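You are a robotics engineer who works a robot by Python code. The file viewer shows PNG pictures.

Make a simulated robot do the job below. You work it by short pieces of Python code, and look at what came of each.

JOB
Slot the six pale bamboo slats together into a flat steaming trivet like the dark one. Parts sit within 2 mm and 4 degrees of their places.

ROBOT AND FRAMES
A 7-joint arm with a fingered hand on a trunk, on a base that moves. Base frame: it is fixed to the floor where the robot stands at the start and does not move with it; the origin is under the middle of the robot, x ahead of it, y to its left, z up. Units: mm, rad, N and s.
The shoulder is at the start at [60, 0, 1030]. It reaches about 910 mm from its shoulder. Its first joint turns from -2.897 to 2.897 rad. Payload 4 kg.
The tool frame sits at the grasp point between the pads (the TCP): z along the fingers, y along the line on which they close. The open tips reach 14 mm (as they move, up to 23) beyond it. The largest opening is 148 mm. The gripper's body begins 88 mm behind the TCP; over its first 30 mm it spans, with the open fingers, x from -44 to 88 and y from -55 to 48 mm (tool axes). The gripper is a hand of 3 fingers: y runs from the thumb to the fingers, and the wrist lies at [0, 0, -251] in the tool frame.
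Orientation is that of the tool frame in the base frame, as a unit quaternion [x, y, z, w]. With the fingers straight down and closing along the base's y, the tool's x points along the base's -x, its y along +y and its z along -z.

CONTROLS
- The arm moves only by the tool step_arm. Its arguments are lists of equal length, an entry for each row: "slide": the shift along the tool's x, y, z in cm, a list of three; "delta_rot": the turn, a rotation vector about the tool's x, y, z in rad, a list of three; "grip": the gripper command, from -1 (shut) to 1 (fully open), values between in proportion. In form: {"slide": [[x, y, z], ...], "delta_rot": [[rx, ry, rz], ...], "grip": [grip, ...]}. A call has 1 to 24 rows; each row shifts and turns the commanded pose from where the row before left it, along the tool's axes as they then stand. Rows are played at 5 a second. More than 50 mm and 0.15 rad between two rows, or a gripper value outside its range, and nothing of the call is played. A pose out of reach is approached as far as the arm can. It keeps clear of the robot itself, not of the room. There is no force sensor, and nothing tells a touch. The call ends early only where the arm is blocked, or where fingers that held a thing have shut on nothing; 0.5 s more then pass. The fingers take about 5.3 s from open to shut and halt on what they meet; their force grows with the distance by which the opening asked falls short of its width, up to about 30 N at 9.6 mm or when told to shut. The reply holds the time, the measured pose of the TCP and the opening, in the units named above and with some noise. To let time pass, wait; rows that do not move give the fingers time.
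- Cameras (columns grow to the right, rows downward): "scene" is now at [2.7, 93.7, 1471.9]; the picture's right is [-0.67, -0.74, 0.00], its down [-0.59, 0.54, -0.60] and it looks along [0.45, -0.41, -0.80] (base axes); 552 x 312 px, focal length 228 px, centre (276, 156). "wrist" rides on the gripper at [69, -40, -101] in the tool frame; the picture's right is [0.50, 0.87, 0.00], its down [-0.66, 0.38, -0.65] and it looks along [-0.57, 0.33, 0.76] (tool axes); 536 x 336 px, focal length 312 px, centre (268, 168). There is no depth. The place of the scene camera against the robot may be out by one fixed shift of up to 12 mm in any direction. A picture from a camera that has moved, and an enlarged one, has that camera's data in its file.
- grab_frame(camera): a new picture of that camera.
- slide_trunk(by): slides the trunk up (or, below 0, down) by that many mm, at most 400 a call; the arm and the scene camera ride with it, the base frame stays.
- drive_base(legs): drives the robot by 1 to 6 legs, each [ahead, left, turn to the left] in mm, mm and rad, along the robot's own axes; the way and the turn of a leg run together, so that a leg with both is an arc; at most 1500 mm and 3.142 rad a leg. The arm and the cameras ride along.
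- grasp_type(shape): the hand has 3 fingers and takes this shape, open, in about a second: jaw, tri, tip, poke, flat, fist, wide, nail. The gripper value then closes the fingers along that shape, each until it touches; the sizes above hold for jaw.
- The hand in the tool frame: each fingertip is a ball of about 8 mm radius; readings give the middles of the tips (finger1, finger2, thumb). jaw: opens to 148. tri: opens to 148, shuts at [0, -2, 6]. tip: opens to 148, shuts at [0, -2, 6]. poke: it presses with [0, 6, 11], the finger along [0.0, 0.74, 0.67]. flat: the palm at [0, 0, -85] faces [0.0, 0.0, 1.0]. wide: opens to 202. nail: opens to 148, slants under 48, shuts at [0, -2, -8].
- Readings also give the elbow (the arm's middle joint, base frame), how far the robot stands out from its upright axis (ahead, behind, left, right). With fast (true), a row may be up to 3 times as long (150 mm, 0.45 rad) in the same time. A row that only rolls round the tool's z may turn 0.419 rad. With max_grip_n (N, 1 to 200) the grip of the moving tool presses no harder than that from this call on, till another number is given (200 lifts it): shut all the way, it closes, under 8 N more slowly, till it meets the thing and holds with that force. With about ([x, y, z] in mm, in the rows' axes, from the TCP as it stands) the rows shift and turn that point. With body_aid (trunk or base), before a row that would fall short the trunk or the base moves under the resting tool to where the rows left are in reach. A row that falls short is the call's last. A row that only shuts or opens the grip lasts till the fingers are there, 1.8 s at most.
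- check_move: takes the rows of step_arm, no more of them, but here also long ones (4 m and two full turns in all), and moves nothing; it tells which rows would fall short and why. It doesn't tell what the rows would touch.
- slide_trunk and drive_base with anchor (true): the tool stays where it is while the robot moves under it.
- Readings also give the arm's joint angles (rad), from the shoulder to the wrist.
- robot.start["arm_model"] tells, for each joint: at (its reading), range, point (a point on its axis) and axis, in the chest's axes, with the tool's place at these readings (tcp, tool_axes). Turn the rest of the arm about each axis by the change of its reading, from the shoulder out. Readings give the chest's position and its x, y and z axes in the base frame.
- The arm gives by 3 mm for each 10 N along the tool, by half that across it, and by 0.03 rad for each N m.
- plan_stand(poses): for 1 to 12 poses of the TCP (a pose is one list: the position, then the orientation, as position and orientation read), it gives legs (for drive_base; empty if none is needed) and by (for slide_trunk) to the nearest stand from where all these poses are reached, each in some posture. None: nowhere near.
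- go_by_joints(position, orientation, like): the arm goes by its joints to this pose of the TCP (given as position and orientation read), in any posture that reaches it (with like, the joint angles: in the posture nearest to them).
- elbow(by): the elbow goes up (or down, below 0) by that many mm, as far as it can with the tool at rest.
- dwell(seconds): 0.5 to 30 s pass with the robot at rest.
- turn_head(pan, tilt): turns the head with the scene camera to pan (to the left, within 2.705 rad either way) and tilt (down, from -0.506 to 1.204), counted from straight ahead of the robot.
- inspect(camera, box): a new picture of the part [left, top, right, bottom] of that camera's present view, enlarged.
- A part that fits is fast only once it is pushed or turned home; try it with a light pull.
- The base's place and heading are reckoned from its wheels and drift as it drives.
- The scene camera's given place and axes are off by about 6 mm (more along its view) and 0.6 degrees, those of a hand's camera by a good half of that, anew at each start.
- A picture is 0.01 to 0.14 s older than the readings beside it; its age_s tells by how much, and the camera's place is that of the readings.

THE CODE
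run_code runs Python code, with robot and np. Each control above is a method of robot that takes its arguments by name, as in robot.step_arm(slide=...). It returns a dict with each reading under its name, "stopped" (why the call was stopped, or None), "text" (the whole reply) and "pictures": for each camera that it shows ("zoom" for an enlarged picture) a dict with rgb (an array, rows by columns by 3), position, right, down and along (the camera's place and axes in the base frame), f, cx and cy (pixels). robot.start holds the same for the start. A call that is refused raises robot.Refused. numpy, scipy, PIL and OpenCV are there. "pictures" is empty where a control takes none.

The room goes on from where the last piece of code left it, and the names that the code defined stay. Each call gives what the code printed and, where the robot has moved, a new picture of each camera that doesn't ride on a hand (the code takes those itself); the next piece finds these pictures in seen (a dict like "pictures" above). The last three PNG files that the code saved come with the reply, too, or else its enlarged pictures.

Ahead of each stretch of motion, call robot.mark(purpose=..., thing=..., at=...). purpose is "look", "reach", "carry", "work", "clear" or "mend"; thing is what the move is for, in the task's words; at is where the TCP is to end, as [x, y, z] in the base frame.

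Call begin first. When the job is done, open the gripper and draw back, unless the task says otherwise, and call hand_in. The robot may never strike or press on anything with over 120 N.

Request:
begin()

```text
The code runs in /workdir/runs/start0.
time_s: 0.0
position: [141.7, -285.9, 1087.5]
orientation: [0.0, 1.0, 0.001, 0.0]
opening: 147.6
shape: jaw
fingertips: [[71.1, 41.3, 5.5], [-71.0, 40.5, 5.6], [0.4, -82.4, 5.6]]
joint angles: [0.141, -0.356, -0.89, 1.962, -0.278, 1.415, -2.527]
elbow: [-41.6, -15.7, 1356.5]
trunk travel left (down, up): [-465.0, 125.0]
robot x, y, heading: [1.3, 2.0, -0.002]
stands out: [261.0, 285.0, 313.0, 377.0]
chest position: [0.9, -0.6, 1029.5]
chest axes: [[1.0, 0.0, 0.0001], [0.0, 1.0, 0.0], [-0.0001, 0.0, 1.0]]
head pan, tilt: [-0.74, 0.923]
at 0 s; pictures: scene
```

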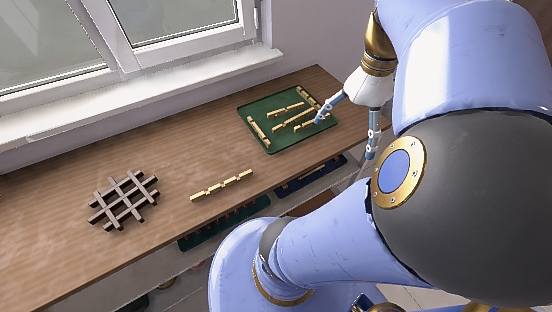

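```python
from PIL import Image
print(robot.start.keys())
print({k:v for k,v in robot.start.items() if k not in('pictures','text')})
p=robot.start['pictures']['scene']
print({k:v for k,v in p.items() if k!='rgb'})
def save(p,n,s=1):
    im=Image.fromarray(np.asarray(p['rgb']).astype('uint8'))
    if s!=1: im=im.resize((int(im.width*s),int(im.height*s)),Image.LANCZOS)
    im.save(n)
Z={}
for n,b in dict(dark=[78,160,170,240],one=[180,155,262,215],tray=[228,75,348,165]).items():
    r=robot.inspect(camera='scene',box=b)
    z=r['pictures']['zoom'];Z[n]=z
    print(n,z['rgb'].shape,{k:v for k,v in z.items() if k!='rgb'})
    save(z,n+'.png')
```

```text
dict_keys(['stopped', 'text', 'time_s', 'position', 'orientation', 'opening', 'shape', 'fingertips', 'joint angles', 'elbow', 'trunk travel left (down, up)', 'robot x, y, heading', 'stands out', 'chest position', 'chest axes', 'head pan, tilt', 'pictures', 'arm_model'])
{'stopped': None, 'time_s': 0.0, 'position': [141.7, -285.9, 1087.5], 'orientation': [0.0, 1.0, 0.001, 0.0], 'opening': 147.6, 'shape': 'jaw', 'fingertips': [[71.1, 41.3, 5.5], [-71.0, 40.5, 5.6], [0.4, -82.4, 5.6]], 'joint angles': [0.141, -0.356, -0.89, 1.962, -0.278, 1.415, -2.527], 'elbow': [-41.6, -15.7, 1356.5], 'trunk travel left (down, up)': [-465.0, 125.0], 'robot x, y, heading': [1.3, 2.0, -0.002], 'stands out': [261.0, 285.0, 313.0, 377.0], 'chest position': [0.9, -0.6, 1029.5], 'chest axes': [[1.0, 0.0, 0.0001], [0.0, 1.0, 0.0], [-0.0001, 0.0, 1.0]], 'head pan, tilt': [-0.74, 0.923], 'arm_model': {'at': [0.14137, -0.35552, -0.89064, 1.96227, -0.27751, 1.41476, -2.52671], 'range': [[-2.86234, 2.86234], [-1.46608, 2.05949], [-2.56563, 2.56563], [0.03491, 2.56563], [-2.86234, 2.86234], [-2.00713, 2.00713], [-3.00197, 3.00197]], 'point': [[60.1, 0.0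, -161.7], [60.1, 0.0, 0.2], [25.3, 4.9, 94.9], [-38.6, -14.7, 323.7], [15.4, -108.4, 342.4], [140.7, -285.8, 308.2], [140.7, -285.8, 238.2]], 'axis': [[-0.0001, 0.0, -1.0], [0.1408, 0.99, 0.0], [-0.3445, 0.049, 0.9375], [0.8102, 0.52, 0.2705], [0.5698, -0.8069, -0.1554], [0.8168, 0.5769, -0.0001], [-0.0001, 0.0, -1.0]], 'slides': [False, False, False, False, False, False, False], 'tcp': [140.7, -285.8, 57.5], 'tool_axes': [[-1.0, 0.0, 0.0001], [0.0, 1.0, 0.0], [-0.0001, 0.0, -1.0]]}}
{'position': array([   2.7,   93.7, 1471.9]), 'right': array([-0.6738, -0.739 ,  0.    ]), 'down': array([-0.5897,  0.5377, -0.6026]), 'along': array([ 0.4453, -0.406 , -0.798 ]), 'f': 228.3, 'cx': 276.0, 'cy': 156.0, 'age_s': 0.076}
dark (312, 552, 3) {'position': array([   2.7,   93.7, 1471.9]), 'right': array([-0.6738, -0.739 ,  0.    ]), 'down': array([-0.5897,  0.5377, -0.6026]), 'along': array([ 0.4453, -0.406 , -0.798 ]), 'f': 890.4, 'cx': 868.8, 'cy': -15.6, 'age_s': 0.076}
one (312, 552, 3) {'position': array([   2.7,   93.7, 1471.9]), 'right': array([-0.6738, -0.739 ,  0.    ]), 'down': array([-0.5897,  0.5377, -0.6026]), 'along': array([ 0.4453, -0.406 , -0.798 ]), 'f': 1187.2, 'cx': 562.0, 'cy': 5.2, 'age_s': 0.076}
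tray (312, 552, 3) {'position': array([   2.7,   93.7, 1471.9]), 'right': array([-0.6738, -0.739 ,  0.    ]), 'down': array([-0.5897,  0.5377, -0.6026]), 'along': array([ 0.4453, -0.406 , -0.798 ]), 'f': 791.4, 'cx': 234.4, 'cy': 280.8, 'age_s': 0.076}
at 0 s; pictures: dark.png, one.png, tray.png
```

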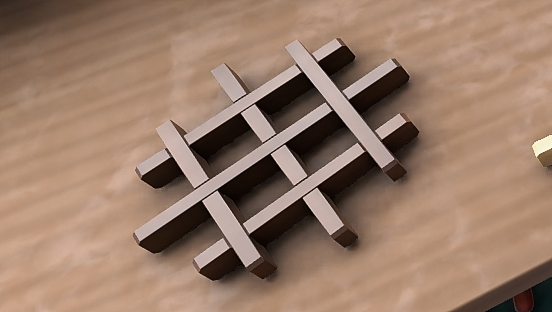

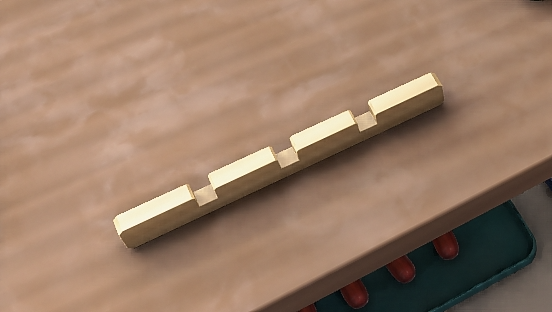

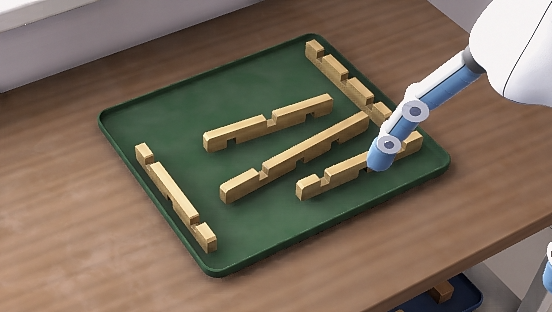

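```python
def zoom(n,b,cam='scene',s=2):
    r=robot.inspect(camera=cam,box=b)
    z=r['pictures']['zoom'];Z[n]=z
    save(z,n+'.png',s);print(n,z['f'],z['cx'],z['cy'])
    return z
zoom('dark',[80,164,166,236])
zoom('tray1',[238,105,330,157])
zoom('tray2',[255,80,347,132])
```

```text
dark 989.3 939.0 -34.7
tray1 1369.8 228.0 306.0
tray2 1369.8 126.0 456.0
at 0 s; pictures: dark.png, tray1.png, tray2.png
```

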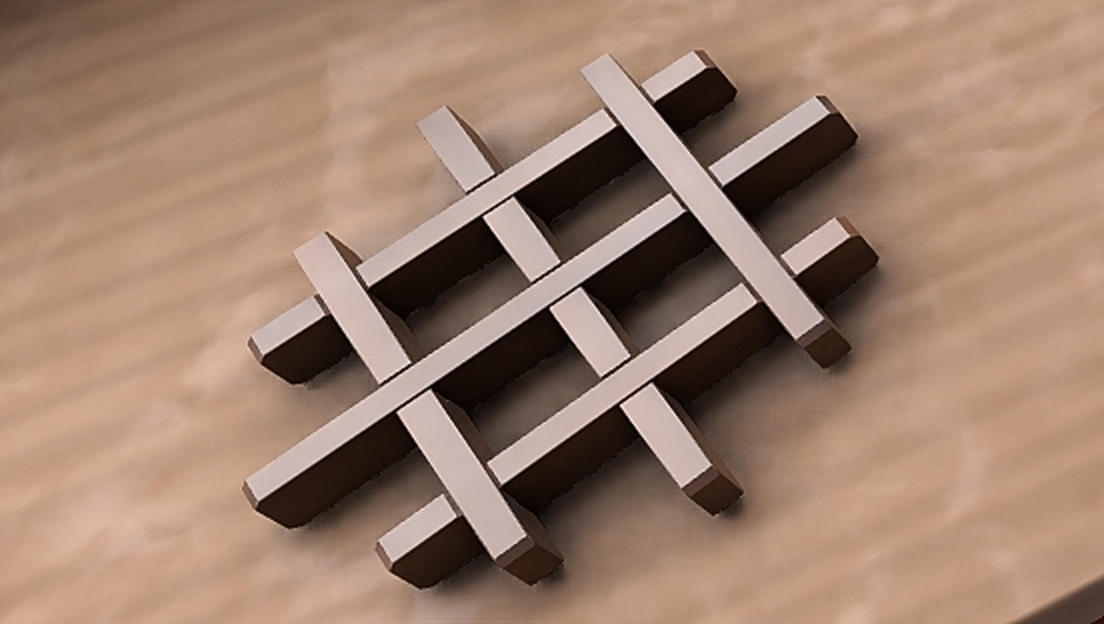

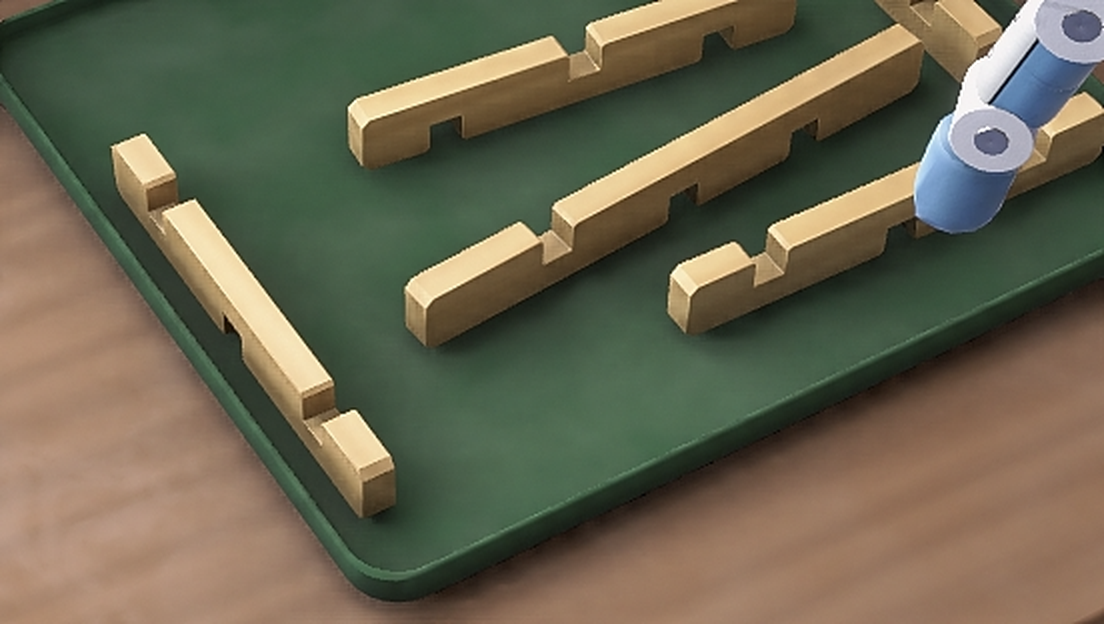

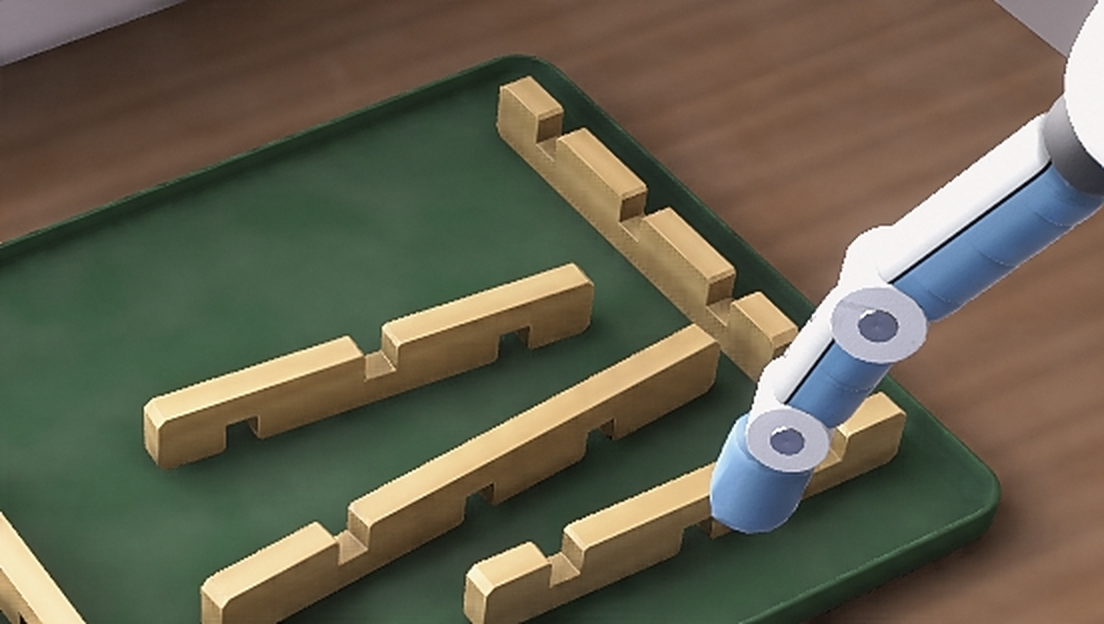

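```python
r=robot.grab_frame(camera='wrist');w0=r['pictures']['wrist'];save(w0,'w0.png',2)
print({k:v for k,v in w0.items() if k!='rgb'})
r=robot.grab_frame(camera='scene');s0=r['pictures']['scene'];save(s0,'s0.png',2)
zoom('one',[176,160,268,212])
```

```text
{'position': array([  70.9, -326.6, 1187.8]), 'right': array([-0.4996,  0.8662, -0.    ]), 'down': array([0.6552, 0.3779, 0.6541]), 'along': array([ 0.5666,  0.3269, -0.7563]), 'f': 311.9, 'cx': 268.0, 'cy': 168.0, 'age_s': 0.078}
one 1369.8 600.0 -24.0
at 0 s; pictures: w0.png, s0.png, one.png
```

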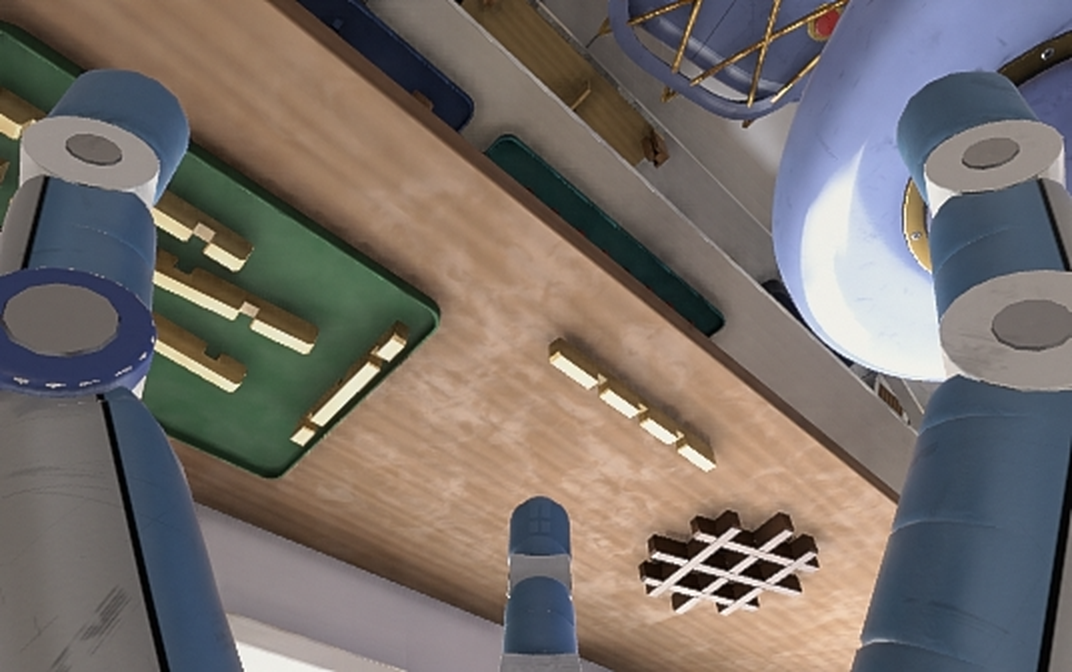

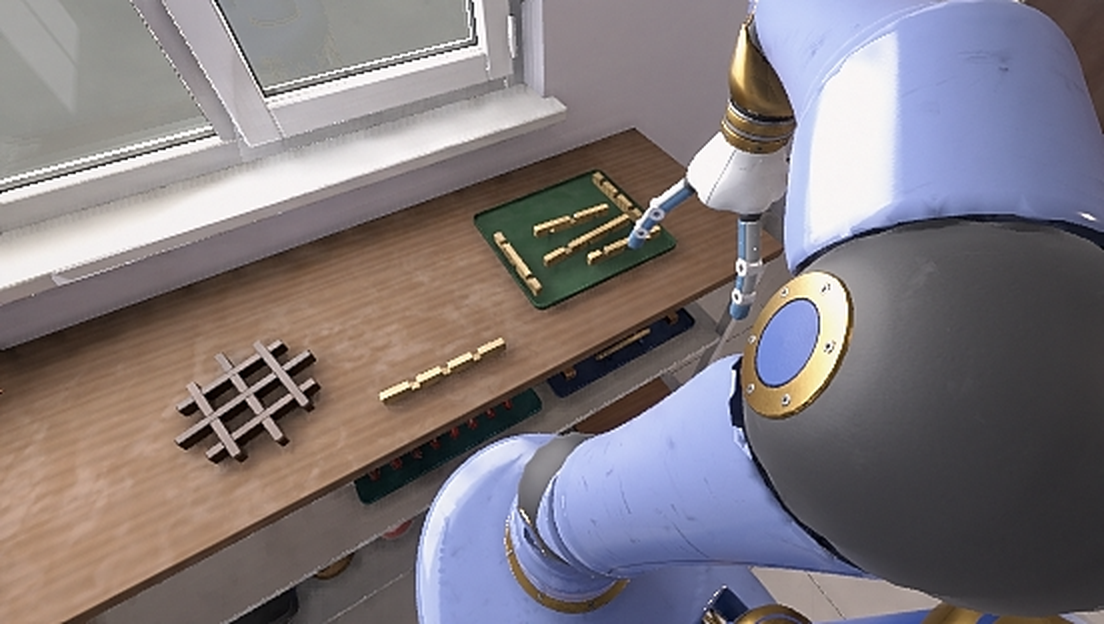

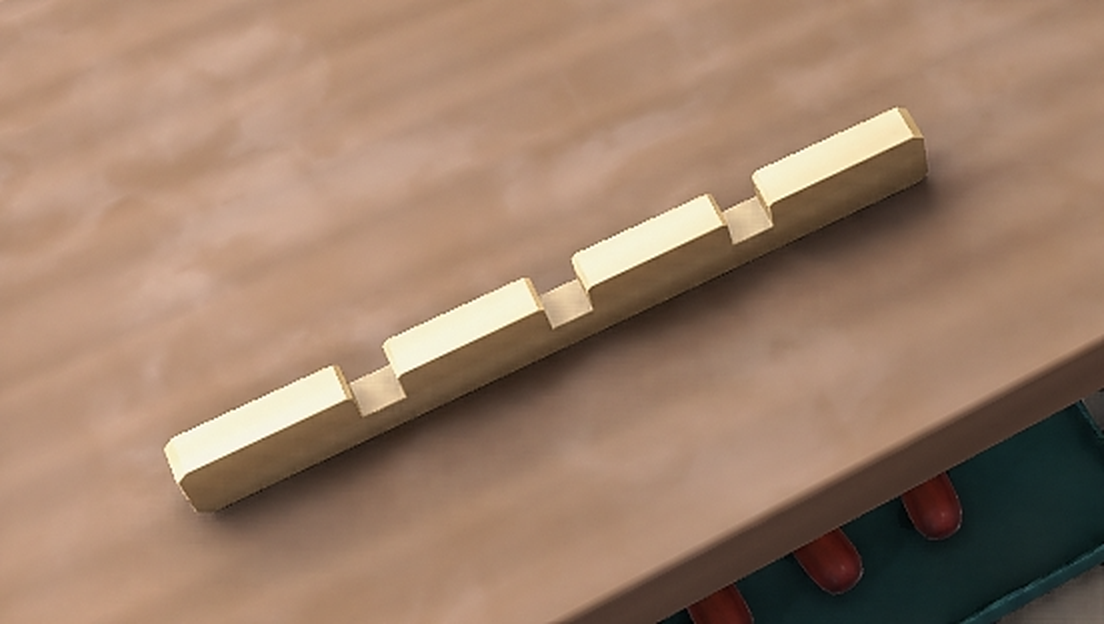

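```python
zoom('w_one',[268,162,368,242],'wrist')
zoom('w_tray',[70,95,225,240],'wrist')
zoom('w_dark',[315,250,415,312],'wrist')
```

```text
w_one 1310.2 58.0 25.2
w_tray 722.8 547.2 169.2
w_dark 1672.0 -251.9 -437.7
at 0 s; pictures: w_one.png, w_tray.png, w_dark.png
```

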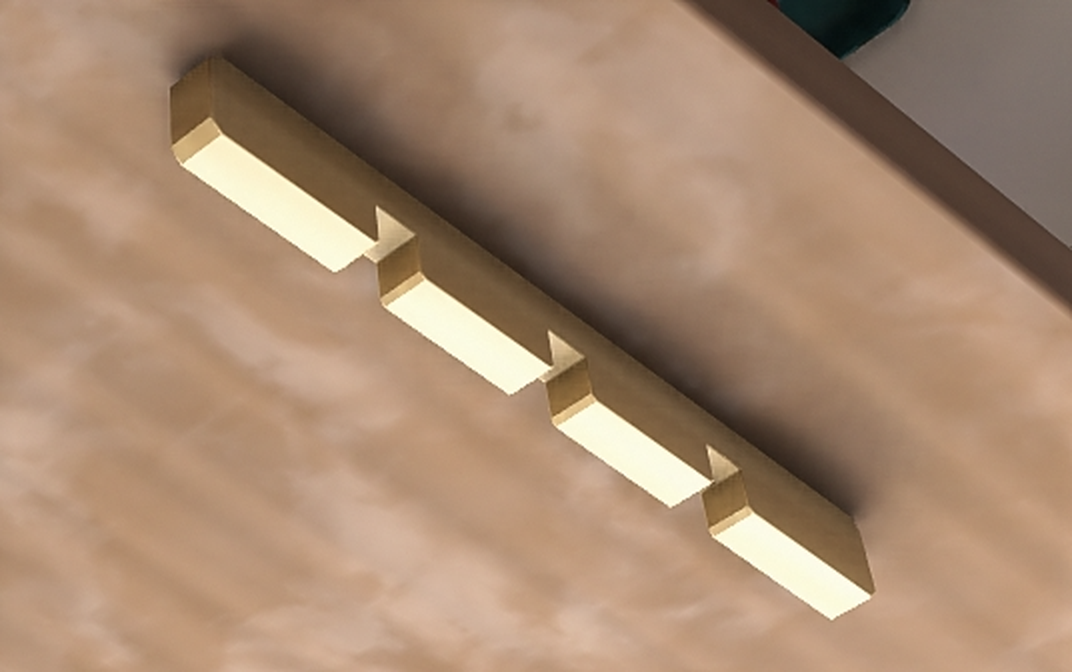

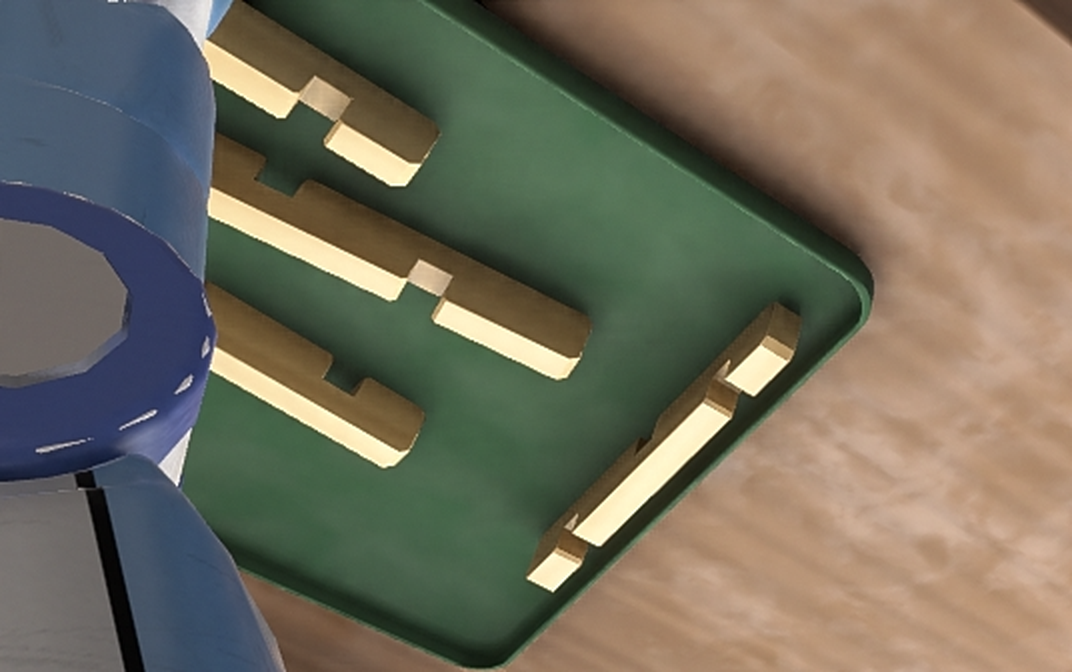

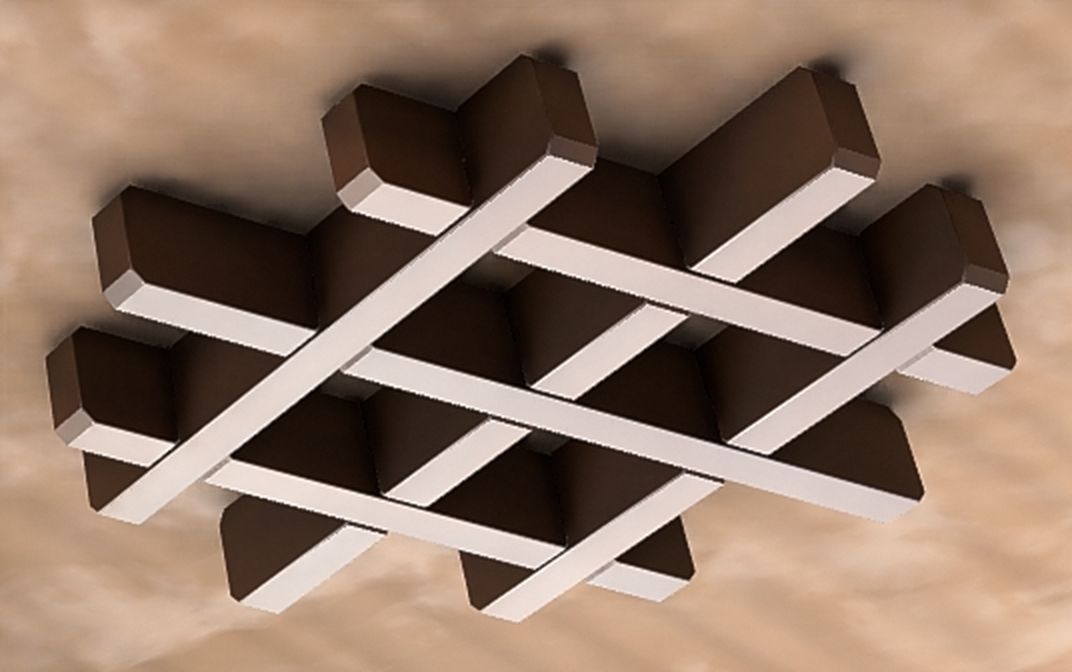

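```python
np.set_printoptions(precision=2,suppress=True,linewidth=150)
def ray(p,u,v,s=2):
    u=u/s;v=v/s
    d=np.array(p['along'])+np.array(p['right'])*(u-p['cx'])/p['f']+np.array(p['down'])*(v-p['cy'])/p['f']
    return np.array(p['position'],float),d/np.linalg.norm(d)
def tri(rs):
    A=np.zeros((3,3));b=np.zeros(3)
    for o,d in rs:
        M=np.eye(3)-np.outer(d,d);A+=M;b+=M@o
    x=np.linalg.solve(A,b)
    return x,[np.linalg.norm(np.cross(x-o,d)) for o,d in rs]
def onz(p,u,v,z,s=2):
    o,d=ray(p,u,v,s);return o+d*(z-o[2])/d[2]
def proj(p,X,s=2):
    X=np.atleast_2d(X)-np.array(p['position'])
    z=X@np.array(p['along'])
    return np.c_[p['cx']+p['f']*(X@np.array(p['right']))/z,p['cy']+p['f']*(X@np.array(p['down']))/z]*s
pairs=[((914,138),(221,134)),((897,108),(182,164)),((772,204),(377,242)),((755,173),(336,272)),((722,225),(424,278)),((705,194),(386,306)),((590,289),(551,368)),((574,257),(511,395)),((540,309),(595,399)),((523,278),(557,427)),((402,376),(711,483)),((386,343),(671,507)),((348,398),(751,512)),((332,365),(713,538)),((185,475),(871,595)),((169,441),(833,619)),((733,245),(414,235)),((553,328),(584,358)),((362,416),(739,469))]
for a,b in pairs:
    print(tri([ray(Z['one'],*a),ray(Z['w_one'],*b)]))
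print('tray')
for a,b in [((360,467),(759,344)),((390,455),(786,361)),((112,147),(528,577)),((143,134),(553,591)),((432,298),(572,359)),((410,280),(558,379))]:
    print(tri([ray(Z['tray1'],*a),ray(Z['w_tray'],*b)]))
```

```text
(array([ 370.33, -134.32,  810.33]), [np.float64(6.609660080394059), np.float64(6.609660080394138)])
(array([ 381.32, -136.91,  810.53]), [np.float64(6.858813024664077), np.float64(6.85881302466416)])
(array([379.95, -90.89, 810.4 ]), [np.float64(6.579445461289561), np.float64(6.579445461289598)])
(array([391.44, -93.44, 810.49]), [np.float64(6.576597974057178), np.float64(6.576597974057053)])
(array([383.99, -76.44, 810.21]), [np.float64(6.554791050765337), np.float64(6.5547910507654805)])
(array([395.04, -78.73, 810.49]), [np.float64(6.8138965235677), np.float64(6.813896523567708)])
(array([392.37, -37.44, 810.41]), [np.float64(6.001160012299621), np.float64(6.001160012299545)])
(array([403.69, -39.9 , 810.53]), [np.float64(6.061195340958721), np.float64(6.061195340958525)])
(array([395.74, -23.53, 810.84]), [np.float64(6.341498173889573), np.float64(6.341498173889484)])
(array([406.95, -25.48, 811.16]), [np.float64(6.288500484416817), np.float64(6.288500484417053)])
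(array([404.25,  15.46, 811.09]), [np.float64(5.604937674443392), np.float64(5.604937674443485)])
(array([415.87,  13.25, 810.75]), [np.float64(5.746262995654834), np.float64(5.746262995654671)])
(array([408.12,  29.8 , 811.01]), [np.float64(5.836904041635856), np.float64(5.836904041635758)])
(array([419.35,  27.77, 811.46]), [np.float64(5.844494184750164), np.float64(5.844494184750306)])
(array([417.84,  73.51, 810.78]), [np.float64(5.623379458245637), np.float64(5.623379458245488)])
(array([429.33,  71.69, 810.92]), [np.float64(5.687250504075414), np.float64(5.687250504075505)])
(array([383.54, -77.93, 798.55]), [np.float64(6.409197627350222), np.float64(6.409197627350223)])
(array([395.22, -24.88, 799.71]), [np.float64(6.1640249343964895), np.float64(6.1640249343963776)])
(array([407.94,  28.75, 799.24]), [np.float64(6.034947354885038), np.float64(6.034947354884945)])
tray
(array([ 434.95, -261.77,  797.38]), [np.float64(7.0844226166759725), np.float64(7.084422616676096)])
(array([ 412.65, -255.95,  826.06]), [np.float64(7.944612955545362), np.float64(7.944612955545266)])
(array([ 612.65, -297.83,  790.74]), [np.float64(5.5748552984553355), np.float64(5.574855298455313)])
(array([ 579.72, -289.82,  821.1 ]), [np.float64(8.257246740497015), np.float64(8.257246740496878)])
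(array([ 464.56, -319.2 ,  809.88]), [np.float64(8.078210779705058), np.float64(8.07821077970504)])
(array([ 477.39, -320.59,  808.29]), [np.float64(7.512972424126684), np.float64(7.5129724241265725)])
at 0 s; pictures: none, as the robot has not moved
```

```python
for i in range(5):
    r=robot.grab_frame(camera='wrist');p=r['pictures']['wrist']
    print(p['position'],np.round(p['along'],4).tolist(),{k:v for k,v in r.items() if k not in('pictures',)})
print('edge',onz(Z['one'],1104,335,787),onz(Z['one'],555,622,787))
print('edge w',onz(Z['w_one'],680,0,787),onz(Z['w_one'],1072,315,787))
for n,uv in dict(backright=(634,128),back=(0,350),frontright=(780,252),tray_fl=(540,308),tray_bl=(473,215),tray_br=(600,170),tray_fr=(677,247)).items(): print(n,onz(s0,*uv,787))
print('dark',onz(Z['dark'],555,285,811))
print([m for m in dir(robot) if not m.startswith('_')])
zoom('hand',[300,50,400,170])
zoom('wf',[230,235,310,336],'wrist')
```

```text
[  70.9 -326.6 1187.8] [0.5666, 0.3269, -0.7563] {'stopped': None, 'text': 'taken', 'taken': ''}
[  70.9 -326.6 1187.8] [0.5666, 0.3269, -0.7563] {'stopped': None, 'text': 'taken', 'taken': ''}
[  70.9 -326.6 1187.8] [0.5666, 0.3269, -0.7563] {'stopped': None, 'text': 'taken', 'taken': ''}
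[  70.9 -326.6 1187.8] [0.5666, 0.3269, -0.7563] {'stopped': None, 'text': 'taken', 'taken': ''}
[  70.9 -326.6 1187.8] [0.5666, 0.3269, -0.7563] {'stopped': None, 'text': 'taken', 'taken': ''}
edge [ 302.72 -143.02  787.  ] [335.76  20.88 787.  ]
edge w [303.63 -62.8  787.  ] [332.48  68.87 787.  ]
backright [ 695.95 -838.22  787.  ]
back [980.45 523.42 787.  ]
frontright [ 180.24 -712.07  787.  ]
tray_fl [ 407.2  -244.37  787.  ]
tray_bl [ 705.15 -307.4   787.  ]
tray_br [ 628.45 -636.42  787.  ]
tray_fr [ 334.26 -564.89  787.  ]
dark [579.18 228.26 811.  ]
['Refused', 'start']
hand 593.6 83.6 275.6
wf 1037.8 261.3 -222.9
at 0 s; pictures: hand.png, wf.png
```

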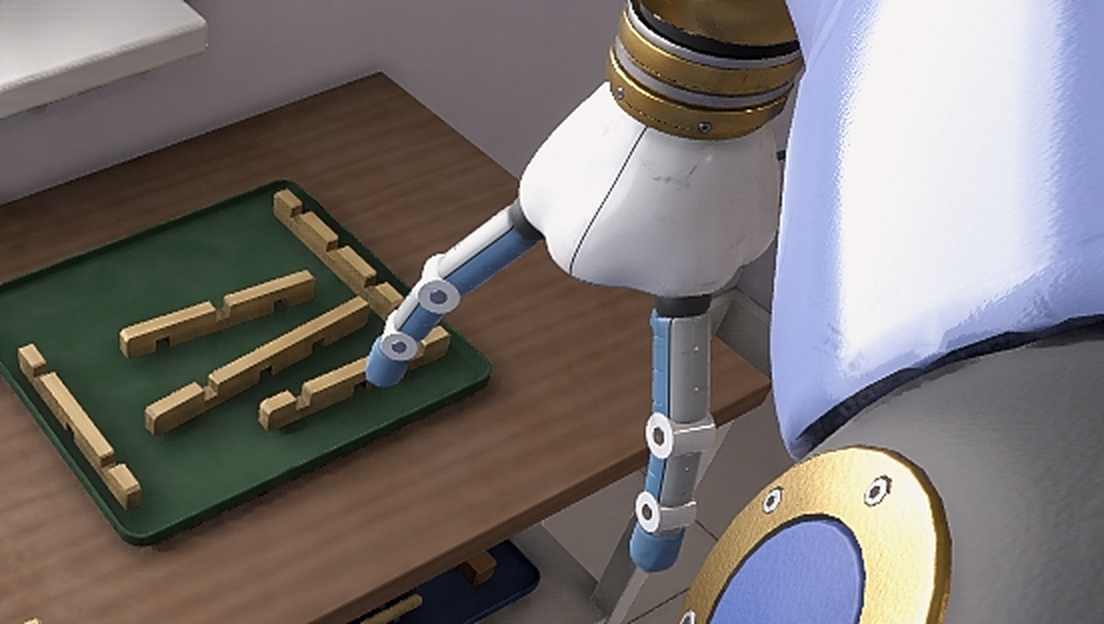

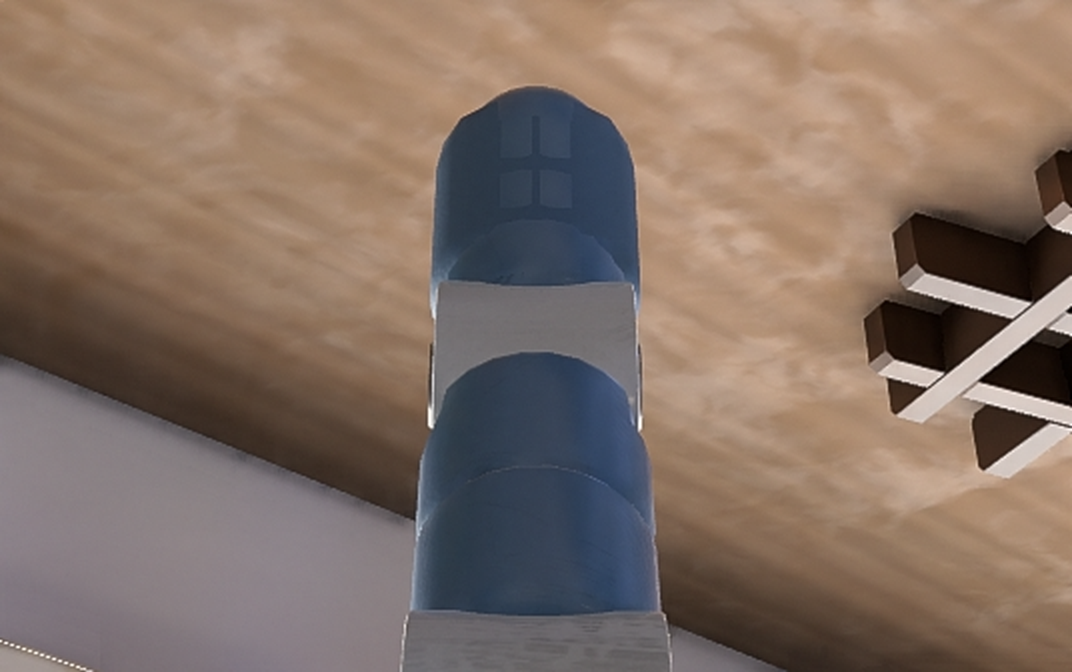

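```python
import cv2, time
from scipy.spatial.transform import Rotation as Rot, Slerp
from scipy.optimize import least_squares
from scipy.ndimage import map_coordinates, gaussian_filter
KIND=dict(B2=('L','UUU'),A1=('S','UDU'),A3=('S','UDU'),B1=('S','DUD'),A2=('L','DDU'),B3=('S','UUU'))
DN=['L','S','p','w','h','nw','nc','ec','nd']
D=dict(L=218.,S=165.,p=54.3,w=11.7,h=23.5,nw=12.2,nc=1.2,ec=2.5,nd=11.8)
def profile(name,D):
    k,pat=KIND[name];L=D[k]/2;h=D['h']/2;ec=D['ec'];n=D['nw']/2;c=D['nc'];nd=D['nd']
    P=[(-L,-h+ec),(-L+ec,-h)]
    for i in range(3):
        s=(i-1)*D['p']
        if pat[i]=='D':P+=[(s-n-c,-h),(s-n,-h+c),(s-n,-h+nd),(s+n,-h+nd),(s+n,-h+c),(s+n+c,-h)]
    P+=[(L-ec,-h),(L,-h+ec),(L,h-ec),(L-ec,h)]
    for i in (2,1,0):
        s=(i-1)*D['p']
        if pat[i]=='U':P+=[(s+n+c,h),(s+n,h-c),(s+n,h-nd),(s-n,h-nd),(s-n,h-c),(s-n-c,h)]
    P+=[(-L+ec,h),(-L,h-ec)]
    return np.array(P)
def verts(name,D):
    P=profile(name,D);n=len(P);w=D['w']/2
    return np.r_[np.c_[P[:,0],np.full(n,-w),P[:,1]],np.c_[P[:,0],np.full(n,w),P[:,1]]]
def edges(name):
    n=len(profile(name,D))
    return np.array([(i,(i+1)%n) for i in range(n)]+[(n+i,n+(i+1)%n) for i in range(n)]+[(i,n+i) for i in range(n)])
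def inside(name,D,X,m=0.05):
    k,pat=KIND[name];L=D[k]/2;h=D['h']/2
    s,t,z=X[...,0],X[...,1],X[...,2]
    I=(abs(s)<L-m)&(abs(t)<D['w']/2-m)&(abs(z)<h-m)&((L-abs(s))+(h-abs(z))>D['ec']+m)
    for i in range(3):
        zz=z if pat[i]=='U' else -z
        ds=abs(s-(i-1)*D['p'])-D['nw']/2
        I&=~(((ds<m)&(zz>h-D['nd']-m))|((ds>=0)&(ds+(h-zz)<D['nc']+m)))
    return I
def T(R=np.eye(3),t=(0,0,0)):
    M=np.eye(4);M[:3,:3]=R;M[:3,3]=t;return M
def Rz(a):return Rot.from_rotvec([0,0,a]).as_matrix()
def Rv(v):return Rot.from_rotvec(v).as_matrix()
def ap(M,X):return np.asarray(X)@M[:3,:3].T+M[:3,3]
inv=np.linalg.inv
def T6(v):return T(Rv(np.radians(v[3:6])),v[:3])
def camT(p):
    R=np.c_[p['right'],p['down'],p['along']];U,_,V=np.linalg.svd(R);return T(U@V,p['position'])
def prj(p,C,X):
    Y=(np.asarray(X)-C[:3,3])@C[:3,:3]
    return np.stack([p['cx']+p['f']*Y[...,0]/Y[...,2],p['cy']+p['f']*Y[...,1]/Y[...,2]],-1)
def samples(p,C,name,poses,D,step=5,caps=()):
    V=ap(poses[name],verts(name,D));E=edges(name)
    H,W=p['rgb'].shape[:2]
    zc=(V-C[:3,3])@C[:3,2]
    ii=[];tt=[]
    for k,(a,b) in enumerate(E):
        if min(zc[a],zc[b])<15:continue
        l=np.linalg.norm(np.diff(prj(p,C,V[[a,b]]),axis=0));n=min(int(l/step),400)
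        if n<1:continue
        t=(np.arange(n)+.5)/n;t=t[(t*l>2.5)&((1-t)*l>2.5)];ii+=[k]*len(t);tt+=list(t)
    ii=np.array(ii,int);tt=np.array(tt)
    if len(ii)==0:return np.zeros((0,2),int),tt,np.zeros((0,2)),np.zeros((0,2))
    e=E[ii];X=V[e[:,0]]*(1-tt[:,None])+V[e[:,1]]*tt[:,None]
    uv=prj(p,C,X);ok=(uv[:,0]>4)&(uv[:,0]<W-4)&(uv[:,1]>4)&(uv[:,1]<H-4)
    e,tt,X,uv=e[ok],tt[ok],X[ok],uv[ok]
    d=C[:3,3]-X;dist=np.linalg.norm(d,axis=1);d/=dist[:,None]
    ks=np.r_[0.3,0.6,1,1.5,np.arange(2,75,1.0)]
    Q=X[:,None]+d[:,None]*ks[None,:,None];ok=np.ones(len(X),bool)
    for n2,M in poses.items():
        if np.linalg.norm(M[:3,3]-poses[name][:3,3])<260: ok&=~inside(n2,D,ap(inv(M),Q)).any(1)
    for c,rad in caps:
        v=c-X;k=np.clip((v*d).sum(1),0,dist);ok&=np.linalg.norm(v-d*k[:,None],axis=1)>rad
    e,tt,X,uv=e[ok],tt[ok],X[ok],uv[ok]
    g=prj(p,C,V[e[:,1]])-prj(p,C,V[e[:,0]]);g/=np.linalg.norm(g,axis=1)[:,None]+1e-9
    return e,tt,uv,np.c_[-g[:,1],g[:,0]]
def match(p,uv,nr,R,thr=4.):
    if '_g' not in p:p['_g']=gaussian_filter(np.asarray(p['rgb'],np.float32),(0.8,0.8,0))
    if len(uv)==0:return uv,np.zeros(0,bool)
    ks=np.arange(-R-1,R+1.01,.5);tg=np.c_[nr[:,1],-nr[:,0]]
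    prof=0
    for o in(-1.5,0,1.5):
        Q=uv[:,None]+nr[:,None]*ks[None,:,None]+tg[:,None]*o-.5
        prof=prof+np.stack([map_coordinates(p['_g'][...,c],[Q[...,1],Q[...,0]],order=1,mode='nearest') for c in range(3)],-1)/3
    g=np.linalg.norm(prof[:,2:]-prof[:,:-2],axis=-1)/1.73;k=ks[1:-1]
    pk=np.zeros_like(g,bool);pk[:,1:-1]=(g[:,1:-1]>=g[:,2:])&(g[:,1:-1]>=g[:,:-2])
    sc=np.where(pk&(g>thr),g**.7*np.exp(-(k/R)**2),0);j=sc.argmax(1);a=np.arange(len(j));ok=sc[a,j]>0
    j=np.clip(j,1,len(k)-2);y0,y1,y2=g[a,j-1],g[a,j],g[a,j+1]
    off=k[j]+.5*np.clip(.5*(y0-y2)/(y0-2*y1+y2-1e-9),-1,1)
    return uv+nr*off[:,None],ok
def overlay(p,C,poses,D,fn=None,s=2,names=None,caps=(),pts=None):
    im=cv2.resize(np.asarray(p['rgb']).astype('uint8'),None,fx=s,fy=s,interpolation=cv2.INTER_CUBIC)
    for n in names or poses:
        e,tt,uv,nr=samples(p,C,n,poses,D,3,caps)
        for u in uv:cv2.circle(im,(int((u[0]*s-.5)*16),int((u[1]*s-.5)*16)),12,(255,0,0),-1,cv2.LINE_AA,4)
    if pts is not None:
        for u in prj(p,C,pts):
            if abs(u).max()<5000:cv2.circle(im,(int((u[0]*s-.5)*16),int((u[1]*s-.5)*16)),16,(0,255,0),-1,cv2.LINE_AA,4)
    if fn:Image.fromarray(im).save(fn)
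    return im
def flat(x,y,yaw,z):return T(Rz(np.radians(yaw)),(x,y,z))
def from_ends(a,b):
    c=(a+b)/2;d=b-a;print(c,np.linalg.norm(d));return np.array([c[0],c[1],np.degrees(np.arctan2(d[1],d[0]))])
XY={}
XY['B2']=from_ends(onz(Z['one'],905,123,811),onz(Z['one'],177,458,811))
XY['A1']=from_ends(onz(Z['tray1'],375,461,814),onz(Z['tray1'],128,141,814))
XY['B1']=from_ends(onz(Z['tray2'],581,271,814),onz(Z['tray2'],157,408,814))
XY['A2']=from_ends(onz(Z['tray2'],704,331,814),onz(Z['tray2'],217,589,814))
XY['A3']=from_ends(onz(Z['tray2'],892,400,814),onz(Z['tray2'],481,572,814))
a=onz(Z['tray2'],515,82,814);b=onz(Z['tray2'],783,335,814)
XY['B3']=from_ends(b,a)
print(XY)
poses={n:flat(*XY[n],(811 if n=='B2' else 814)-D['h']/2) for n in XY}
for n in('one','tray1','tray2'):overlay(Z[n],camT(Z[n]),poses,D,n+'.png')
```

```text
[406.62 -33.28 811.  ] 214.47968381620933
[ 513.97 -278.49  814.  ] 169.3559155034284
[ 530.52 -446.45  814.  ] 169.88820581760407
[ 464.94 -429.52  814.  ] 215.1380160802772
[ 403.98 -475.37  814.  ] 170.03209272487007
[ 516.77 -573.03  814.  ] 171.10589905220618
{'B2': array([406.62, -33.28,  77.37]), 'A1': array([ 513.97, -278.49,  -11.05]), 'B1': array([ 530.52, -446.45,   73.04]), 'A2': array([ 464.94, -429.52,   83.88]), 'A3': array([ 403.98, -475.37,   76.99]), 'B3': array([ 516.77, -573.03,  -11.64])}
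at 0 s; pictures: one.png, tray1.png, tray2.png
```

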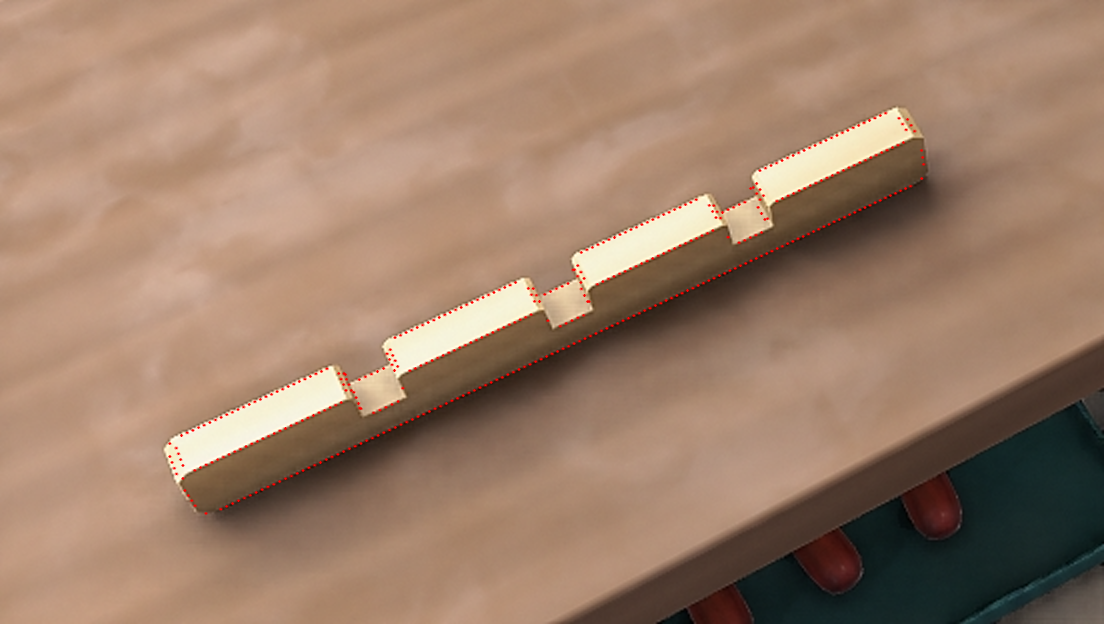

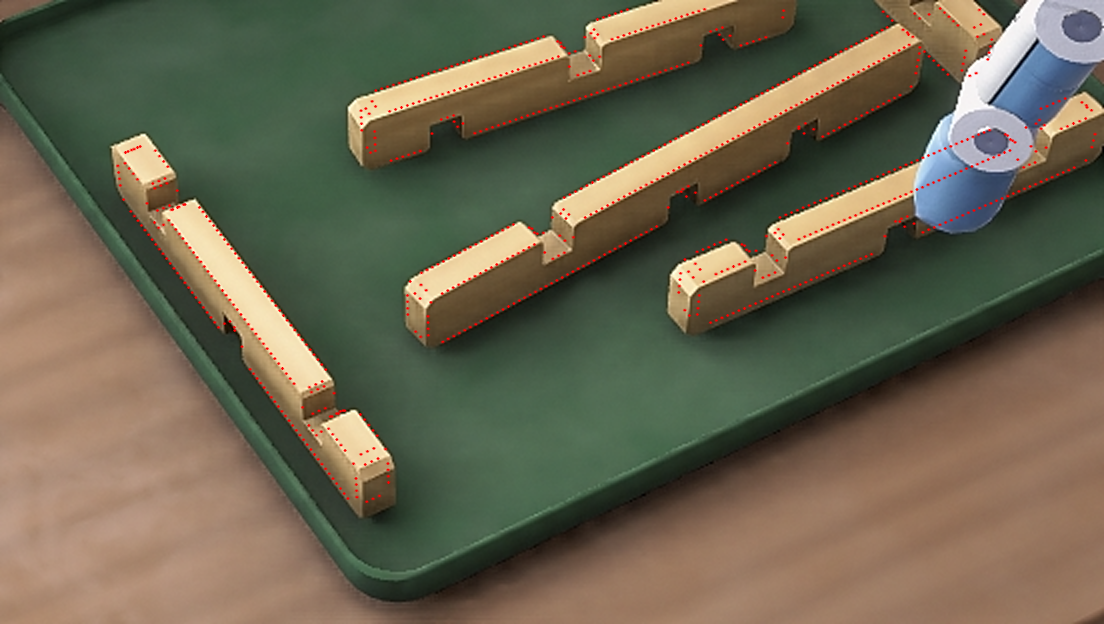

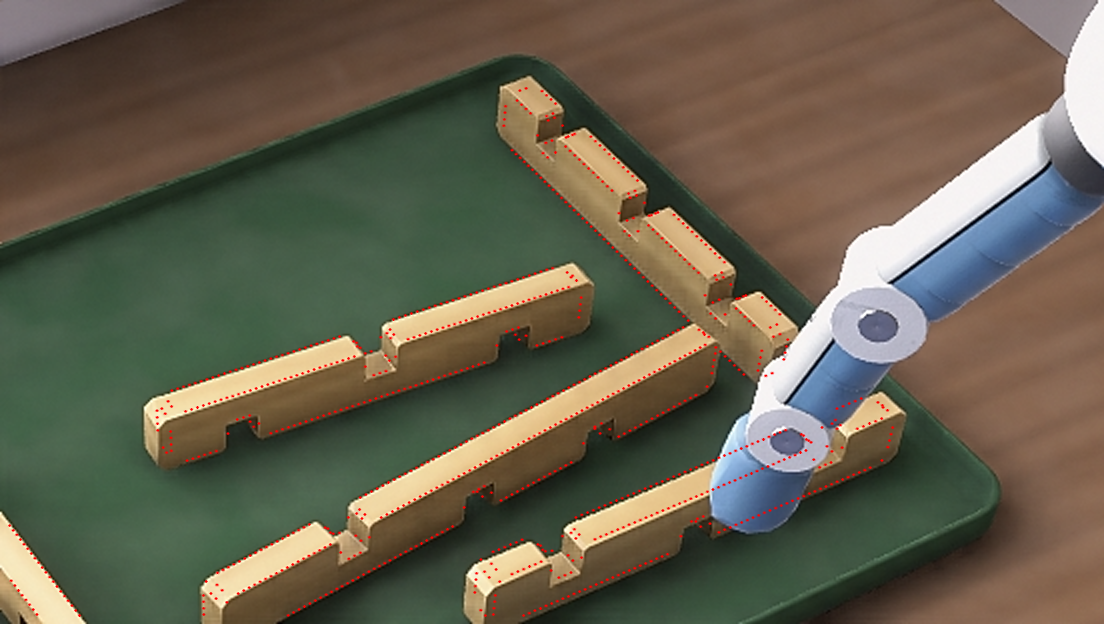

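```python
P={};PR={}
def addp(k,v,sig,mean=None):
    P[k]=np.array(v,float);PR[k]=(np.array(v if mean is None else mean,float),np.ones(len(v))*np.array(sig,float))
D.update(S=174.,w=12,h=24,nd=12,nw=12.6)
addp('D',[D[k] for k in DN],3.)
addp('cs',np.zeros(6),[4,4,7,.5,.5,.5]);addp('cs0',np.zeros(3),6.)
addp('cw',np.zeros(6),[2.2,2.2,3.5,.3,.3,.3])
addp('z',[787.,3.],[20,5])
_t=np.radians(40.86);_o=np.array([np.cos(np.pi/6),-.5,0])
MOUNT=T(np.c_[[.5,np.cos(np.pi/6),0],-_o*np.cos(_t)+[0,0,-np.sin(_t)],-_o*np.sin(_t)+[0,0,np.cos(_t)]],[69.28,-40,-101])
ST={}  # key -> (type, extra)
def getD(P):return dict(zip(DN,P['D']))
def toolT(P,view):return VIEW[view]@T6(P[view])
VIEW={}
def stT(P,key,view=None):
    ty,ex=ST[key];v=P[key]
    if ty=='flat':return flat(*v,P['z'][0]+ex*P['z'][1]+P['D'][4]/2)
    if ty=='free':return ex@T6(v)
    if ty=='held':return toolT(P,view)@ex@T6(v)
def obC(P,o):
    if o['cam']=='wrist':return toolT(P,o['view'])@MOUNT@T6(P['cw'])
    return T(t=P['cs0'])@o['C']@T6(P['cs'])@(T6(P[o['sv']]) if o.get('sv') else np.eye(4))
def obposes(P,o):return {n:stT(P,k,o.get('view')) for n,k in o['st'].items()}
def fmask(p):
    if '_m' not in p:
        a=cv2.GaussianBlur(np.asarray(p['rgb'],np.float32),(0,0),1.2)
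        m=(a[...,2]>.9*a[...,0])&(a[...,2]>.92*a[...,1])&(a[...,2]>35)
        m=cv2.morphologyEx(m.astype('uint8'),cv2.MORPH_OPEN,np.ones((5,5),'uint8'))
        p['_m']=cv2.dilate(m,np.ones((13,13),'uint8'))>0
    return p['_m']
def rematch(o,R,step=6):
    C=obC(P,o);ps=obposes(P,o);Dd=getD(P);o['m']={};p=o['p']
    for n in ps:
        if n in o.get('skip',()):continue
        e,tt,uv,nr=samples(p,C,n,ps,Dd,step)
        if len(tt)==0:continue
        q,ok=match(p,uv,nr,R);ok&=~fmask(p)[uv[:,1].astype(int),uv[:,0].astype(int)]
        if ok.sum()>5:o['m'][n]=(e[ok],tt[ok],q[ok],nr[ok])
def obres(P,o):
    if 'fn' in o:return o['fn'](P)
    C=obC(P,o);Dd=getD(P);out=[np.zeros(0)]
    for n,(e,tt,q,nr) in o['m'].items():
        V=ap(stT(P,o['st'][n],o.get('view')),verts(n,Dd));X=V[e[:,0]]*(1-tt[:,None])+V[e[:,1]]*tt[:,None]
        out.append(((prj(o['p'],C,X)-q)*nr).sum(1))
    return np.concatenate(out)
def deps(o):
    if 'fn' in o:return o['deps']
    d=['D','z']+[o['st'][n] for n in o['m']]+(['cw'] if o['cam']=='wrist' else ['cs','cs0'])
    if o.get('view'):d.append(o['view'])
    if o.get('sv'):d.append(o['sv'])
    return list(dict.fromkeys(d))
SIG={}
def solve(obs,free,c=1.,it=3):
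    ix={};n=0
    for k in free:ix[k]=n;n+=len(P[k])
    for _ in range(it):
        H=np.zeros((n,n));g=np.zeros(n)
        for k in free:
            s=slice(ix[k],ix[k]+len(P[k]));H[s,s]+=np.diag(1/PR[k][1]**2);g[s]+=(P[k]-PR[k][0])/PR[k][1]**2
        for o in obs:
            r=obres(P,o)
            if len(r)==0:continue
            J=[];I=[]
            for k in deps(o):
                if k in ix:
                    for j in range(len(P[k])):
                        P[k][j]+=1e-3;J.append((obres(P,o)-r)/1e-3);P[k][j]-=1e-3;I.append(ix[k]+j)
            if not J:continue
            J=np.array(J).T;w=np.ones(len(r)) if 'fn' in o else o.get('w',.25)/(1+(r/c)**2)
            H[np.ix_(I,I)]+=J.T@(J*w[:,None]);g[I]+=J.T@(r*w)
        dx=-np.linalg.solve(H,g)
        for k in free:P[k]+=dx[ix[k]:ix[k]+len(P[k])]
    sd=np.sqrt(np.diag(inv(H)))
    for k in free:SIG[k]=sd[ix[k]:ix[k]+len(P[k])]
def fit(obs,free,Rs=(8,5,3,2),show=True):
    for R in Rs:
        for o in obs:
            if 'fn' not in o:rematch(o,R)
        solve(obs,free,c=max(R/4,.6))
    if show:
        for k in free:print(k,P[k],'+-',SIG[k])
        print('res',[(len(r),round(float(np.median(abs(r))),2)) for r in (obres(P,o) for o in obs) if len(r)])
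def ov(o,fn=None,s=2,**k):return overlay(o['p'],obC(P,o),obposes(P,o),getD(P),fn,s,**k)
CUR={}
for n in XY:
    addp(n+'_0',XY[n],[30,30,10]);ST[n+'_0']=('flat',0 if n=='B2' else 1);CUR[n]=n+'_0'
OS0=[dict(cam='scene',p=Z[n],C=camT(Z[n]),st=dict(CUR)) for n in('one','tray1','tray2')]
t=time.time()
fit(OS0,['D']+list(CUR.values()));print(time.time()-t)
def newview(k,p):
    VIEW[k]=camT(p)@inv(MOUNT);addp(k,np.zeros(6),[.5,.5,.5,.1,.1,.1])
newview('v0',w0);print(VIEW['v0'])
OW0=[dict(cam='wrist',p=Z[n],view='v0',st=dict(CUR)) for n in('w_one','w_tray')]
# hand-picked corners to start
def ptobs(o,n,loc,uv):
    return dict(fn=lambda P:(prj(o['p'],obC(P,o),ap(stT(P,o['st'][n],o.get('view')),loc(getD(P))))-np.array(uv)/2).ravel(),deps=['D','z','cw','cs','cs0',o['st'][n]]+([o['view']] if o.get('view') else []))
top=lambda k,a,b:(lambda D:np.array([a*(D[k]/2-D['ec']),b*D['w']/2,D['h']/2]))
PT=[ptobs(OW0[0],'B2',top('L',-1,1),(221,134)),ptobs(OW0[0],'B2',top('L',1,-1),(833,619)),ptobs(OW0[1],'A1',top('S',1,1),(553,591)),ptobs(OW0[1],'A1',top('S',-1,1),(786,361)),ptobs(OW0[1],'A2',top('L',1,-1),(558,379)),ptobs(OW0[1],'B1',top('S',1,-1),(386,467)),ptobs(OW0[1],'A3',top('S',1,-1),(393,186))]
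ALL=['D','z','cs','cs0','cw','v0']+list(CUR.values())
solve(OS0+PT,ALL,it=5)
fit(OS0+OW0,ALL,(6,3,2))
ov(OW0[0],'a.png');ov(OW0[1],'b.png');ov(OS0[1],'c.png');
```

```text
D [220.22 175.46  55.18  12.06  23.49  12.66   0.89   2.7   11.96] +- [0.58 0.5  0.16 0.13 0.18 0.3  0.28 0.35 0.27]
B2_0 [407.23 -33.5   77.35] +- [0.13 0.2  0.09]
A1_0 [ 514.08 -278.69  -11.53] +- [0.34 0.18 0.16]
B1_0 [ 530.11 -446.2    73.16] +- [0.18 0.25 0.17]
A2_0 [ 464.76 -429.95   83.71] +- [0.14 0.28 0.1 ]
A3_0 [ 402.97 -474.98   77.5 ] +- [0.19 0.3  0.18]
B3_0 [ 517.17 -574.47  -11.59] +- [0.37 0.27 0.23]
res [(252, 0.12), (532, 0.08), (523, 0.09)]
0.4947493076324463
[[  -1.      0.     -0.    140.19]
 [   0.      1.     -0.   -286.63]
 [   0.     -0.     -1.   1086.79]
 [   0.      0.      0.      1.  ]]
D [219.06 174.2   54.75  11.92  23.47  12.3    1.4    2.93  11.93] +- [1.86 1.51 0.48 0.14 0.26 0.23 0.15 0.23 0.22]
z [783.36   4.63] +- [4.67 0.88]
cs [ 0.55  2.61 -0.31 -0.22  0.38  0.31] +- [3.53 3.47 5.3  0.15 0.2  0.22]
cs0 [-4.4   2.34 -3.36] +- [4.2  4.46 4.62]
cw [-0.94  0.9   0.31  0.13 -0.11 -0.22] +- [2.1  2.11 3.17 0.18 0.2  0.21]
v0 [-0.06 -0.02 -0.03  0.03  0.   -0.01] +- [0.5 0.5 0.5 0.1 0.1 0.1]
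B2_0 [395.11 -32.34  76.86] +- [3.91 3.56 0.27]
A1_0 [ 497.95 -275.77  -11.94] +- [4.41 3.04 0.29]
B1_0 [ 512.12 -441.93   72.7 ] +- [4.6  3.37 0.32]
A2_0 [ 447.62 -425.61   83.22] +- [4.14 3.14 0.28]
A3_0 [ 386.06 -469.88   77.02] +- [3.8  3.18 0.32]
B3_0 [ 498.48 -569.    -11.96] +- [4.67 3.91 0.38]
res [(243, 0.08), (519, 0.08), (513, 0.08), (281, 0.1), (350, 0.11)]
at 0 s; pictures: a.png, b.png, c.png
```

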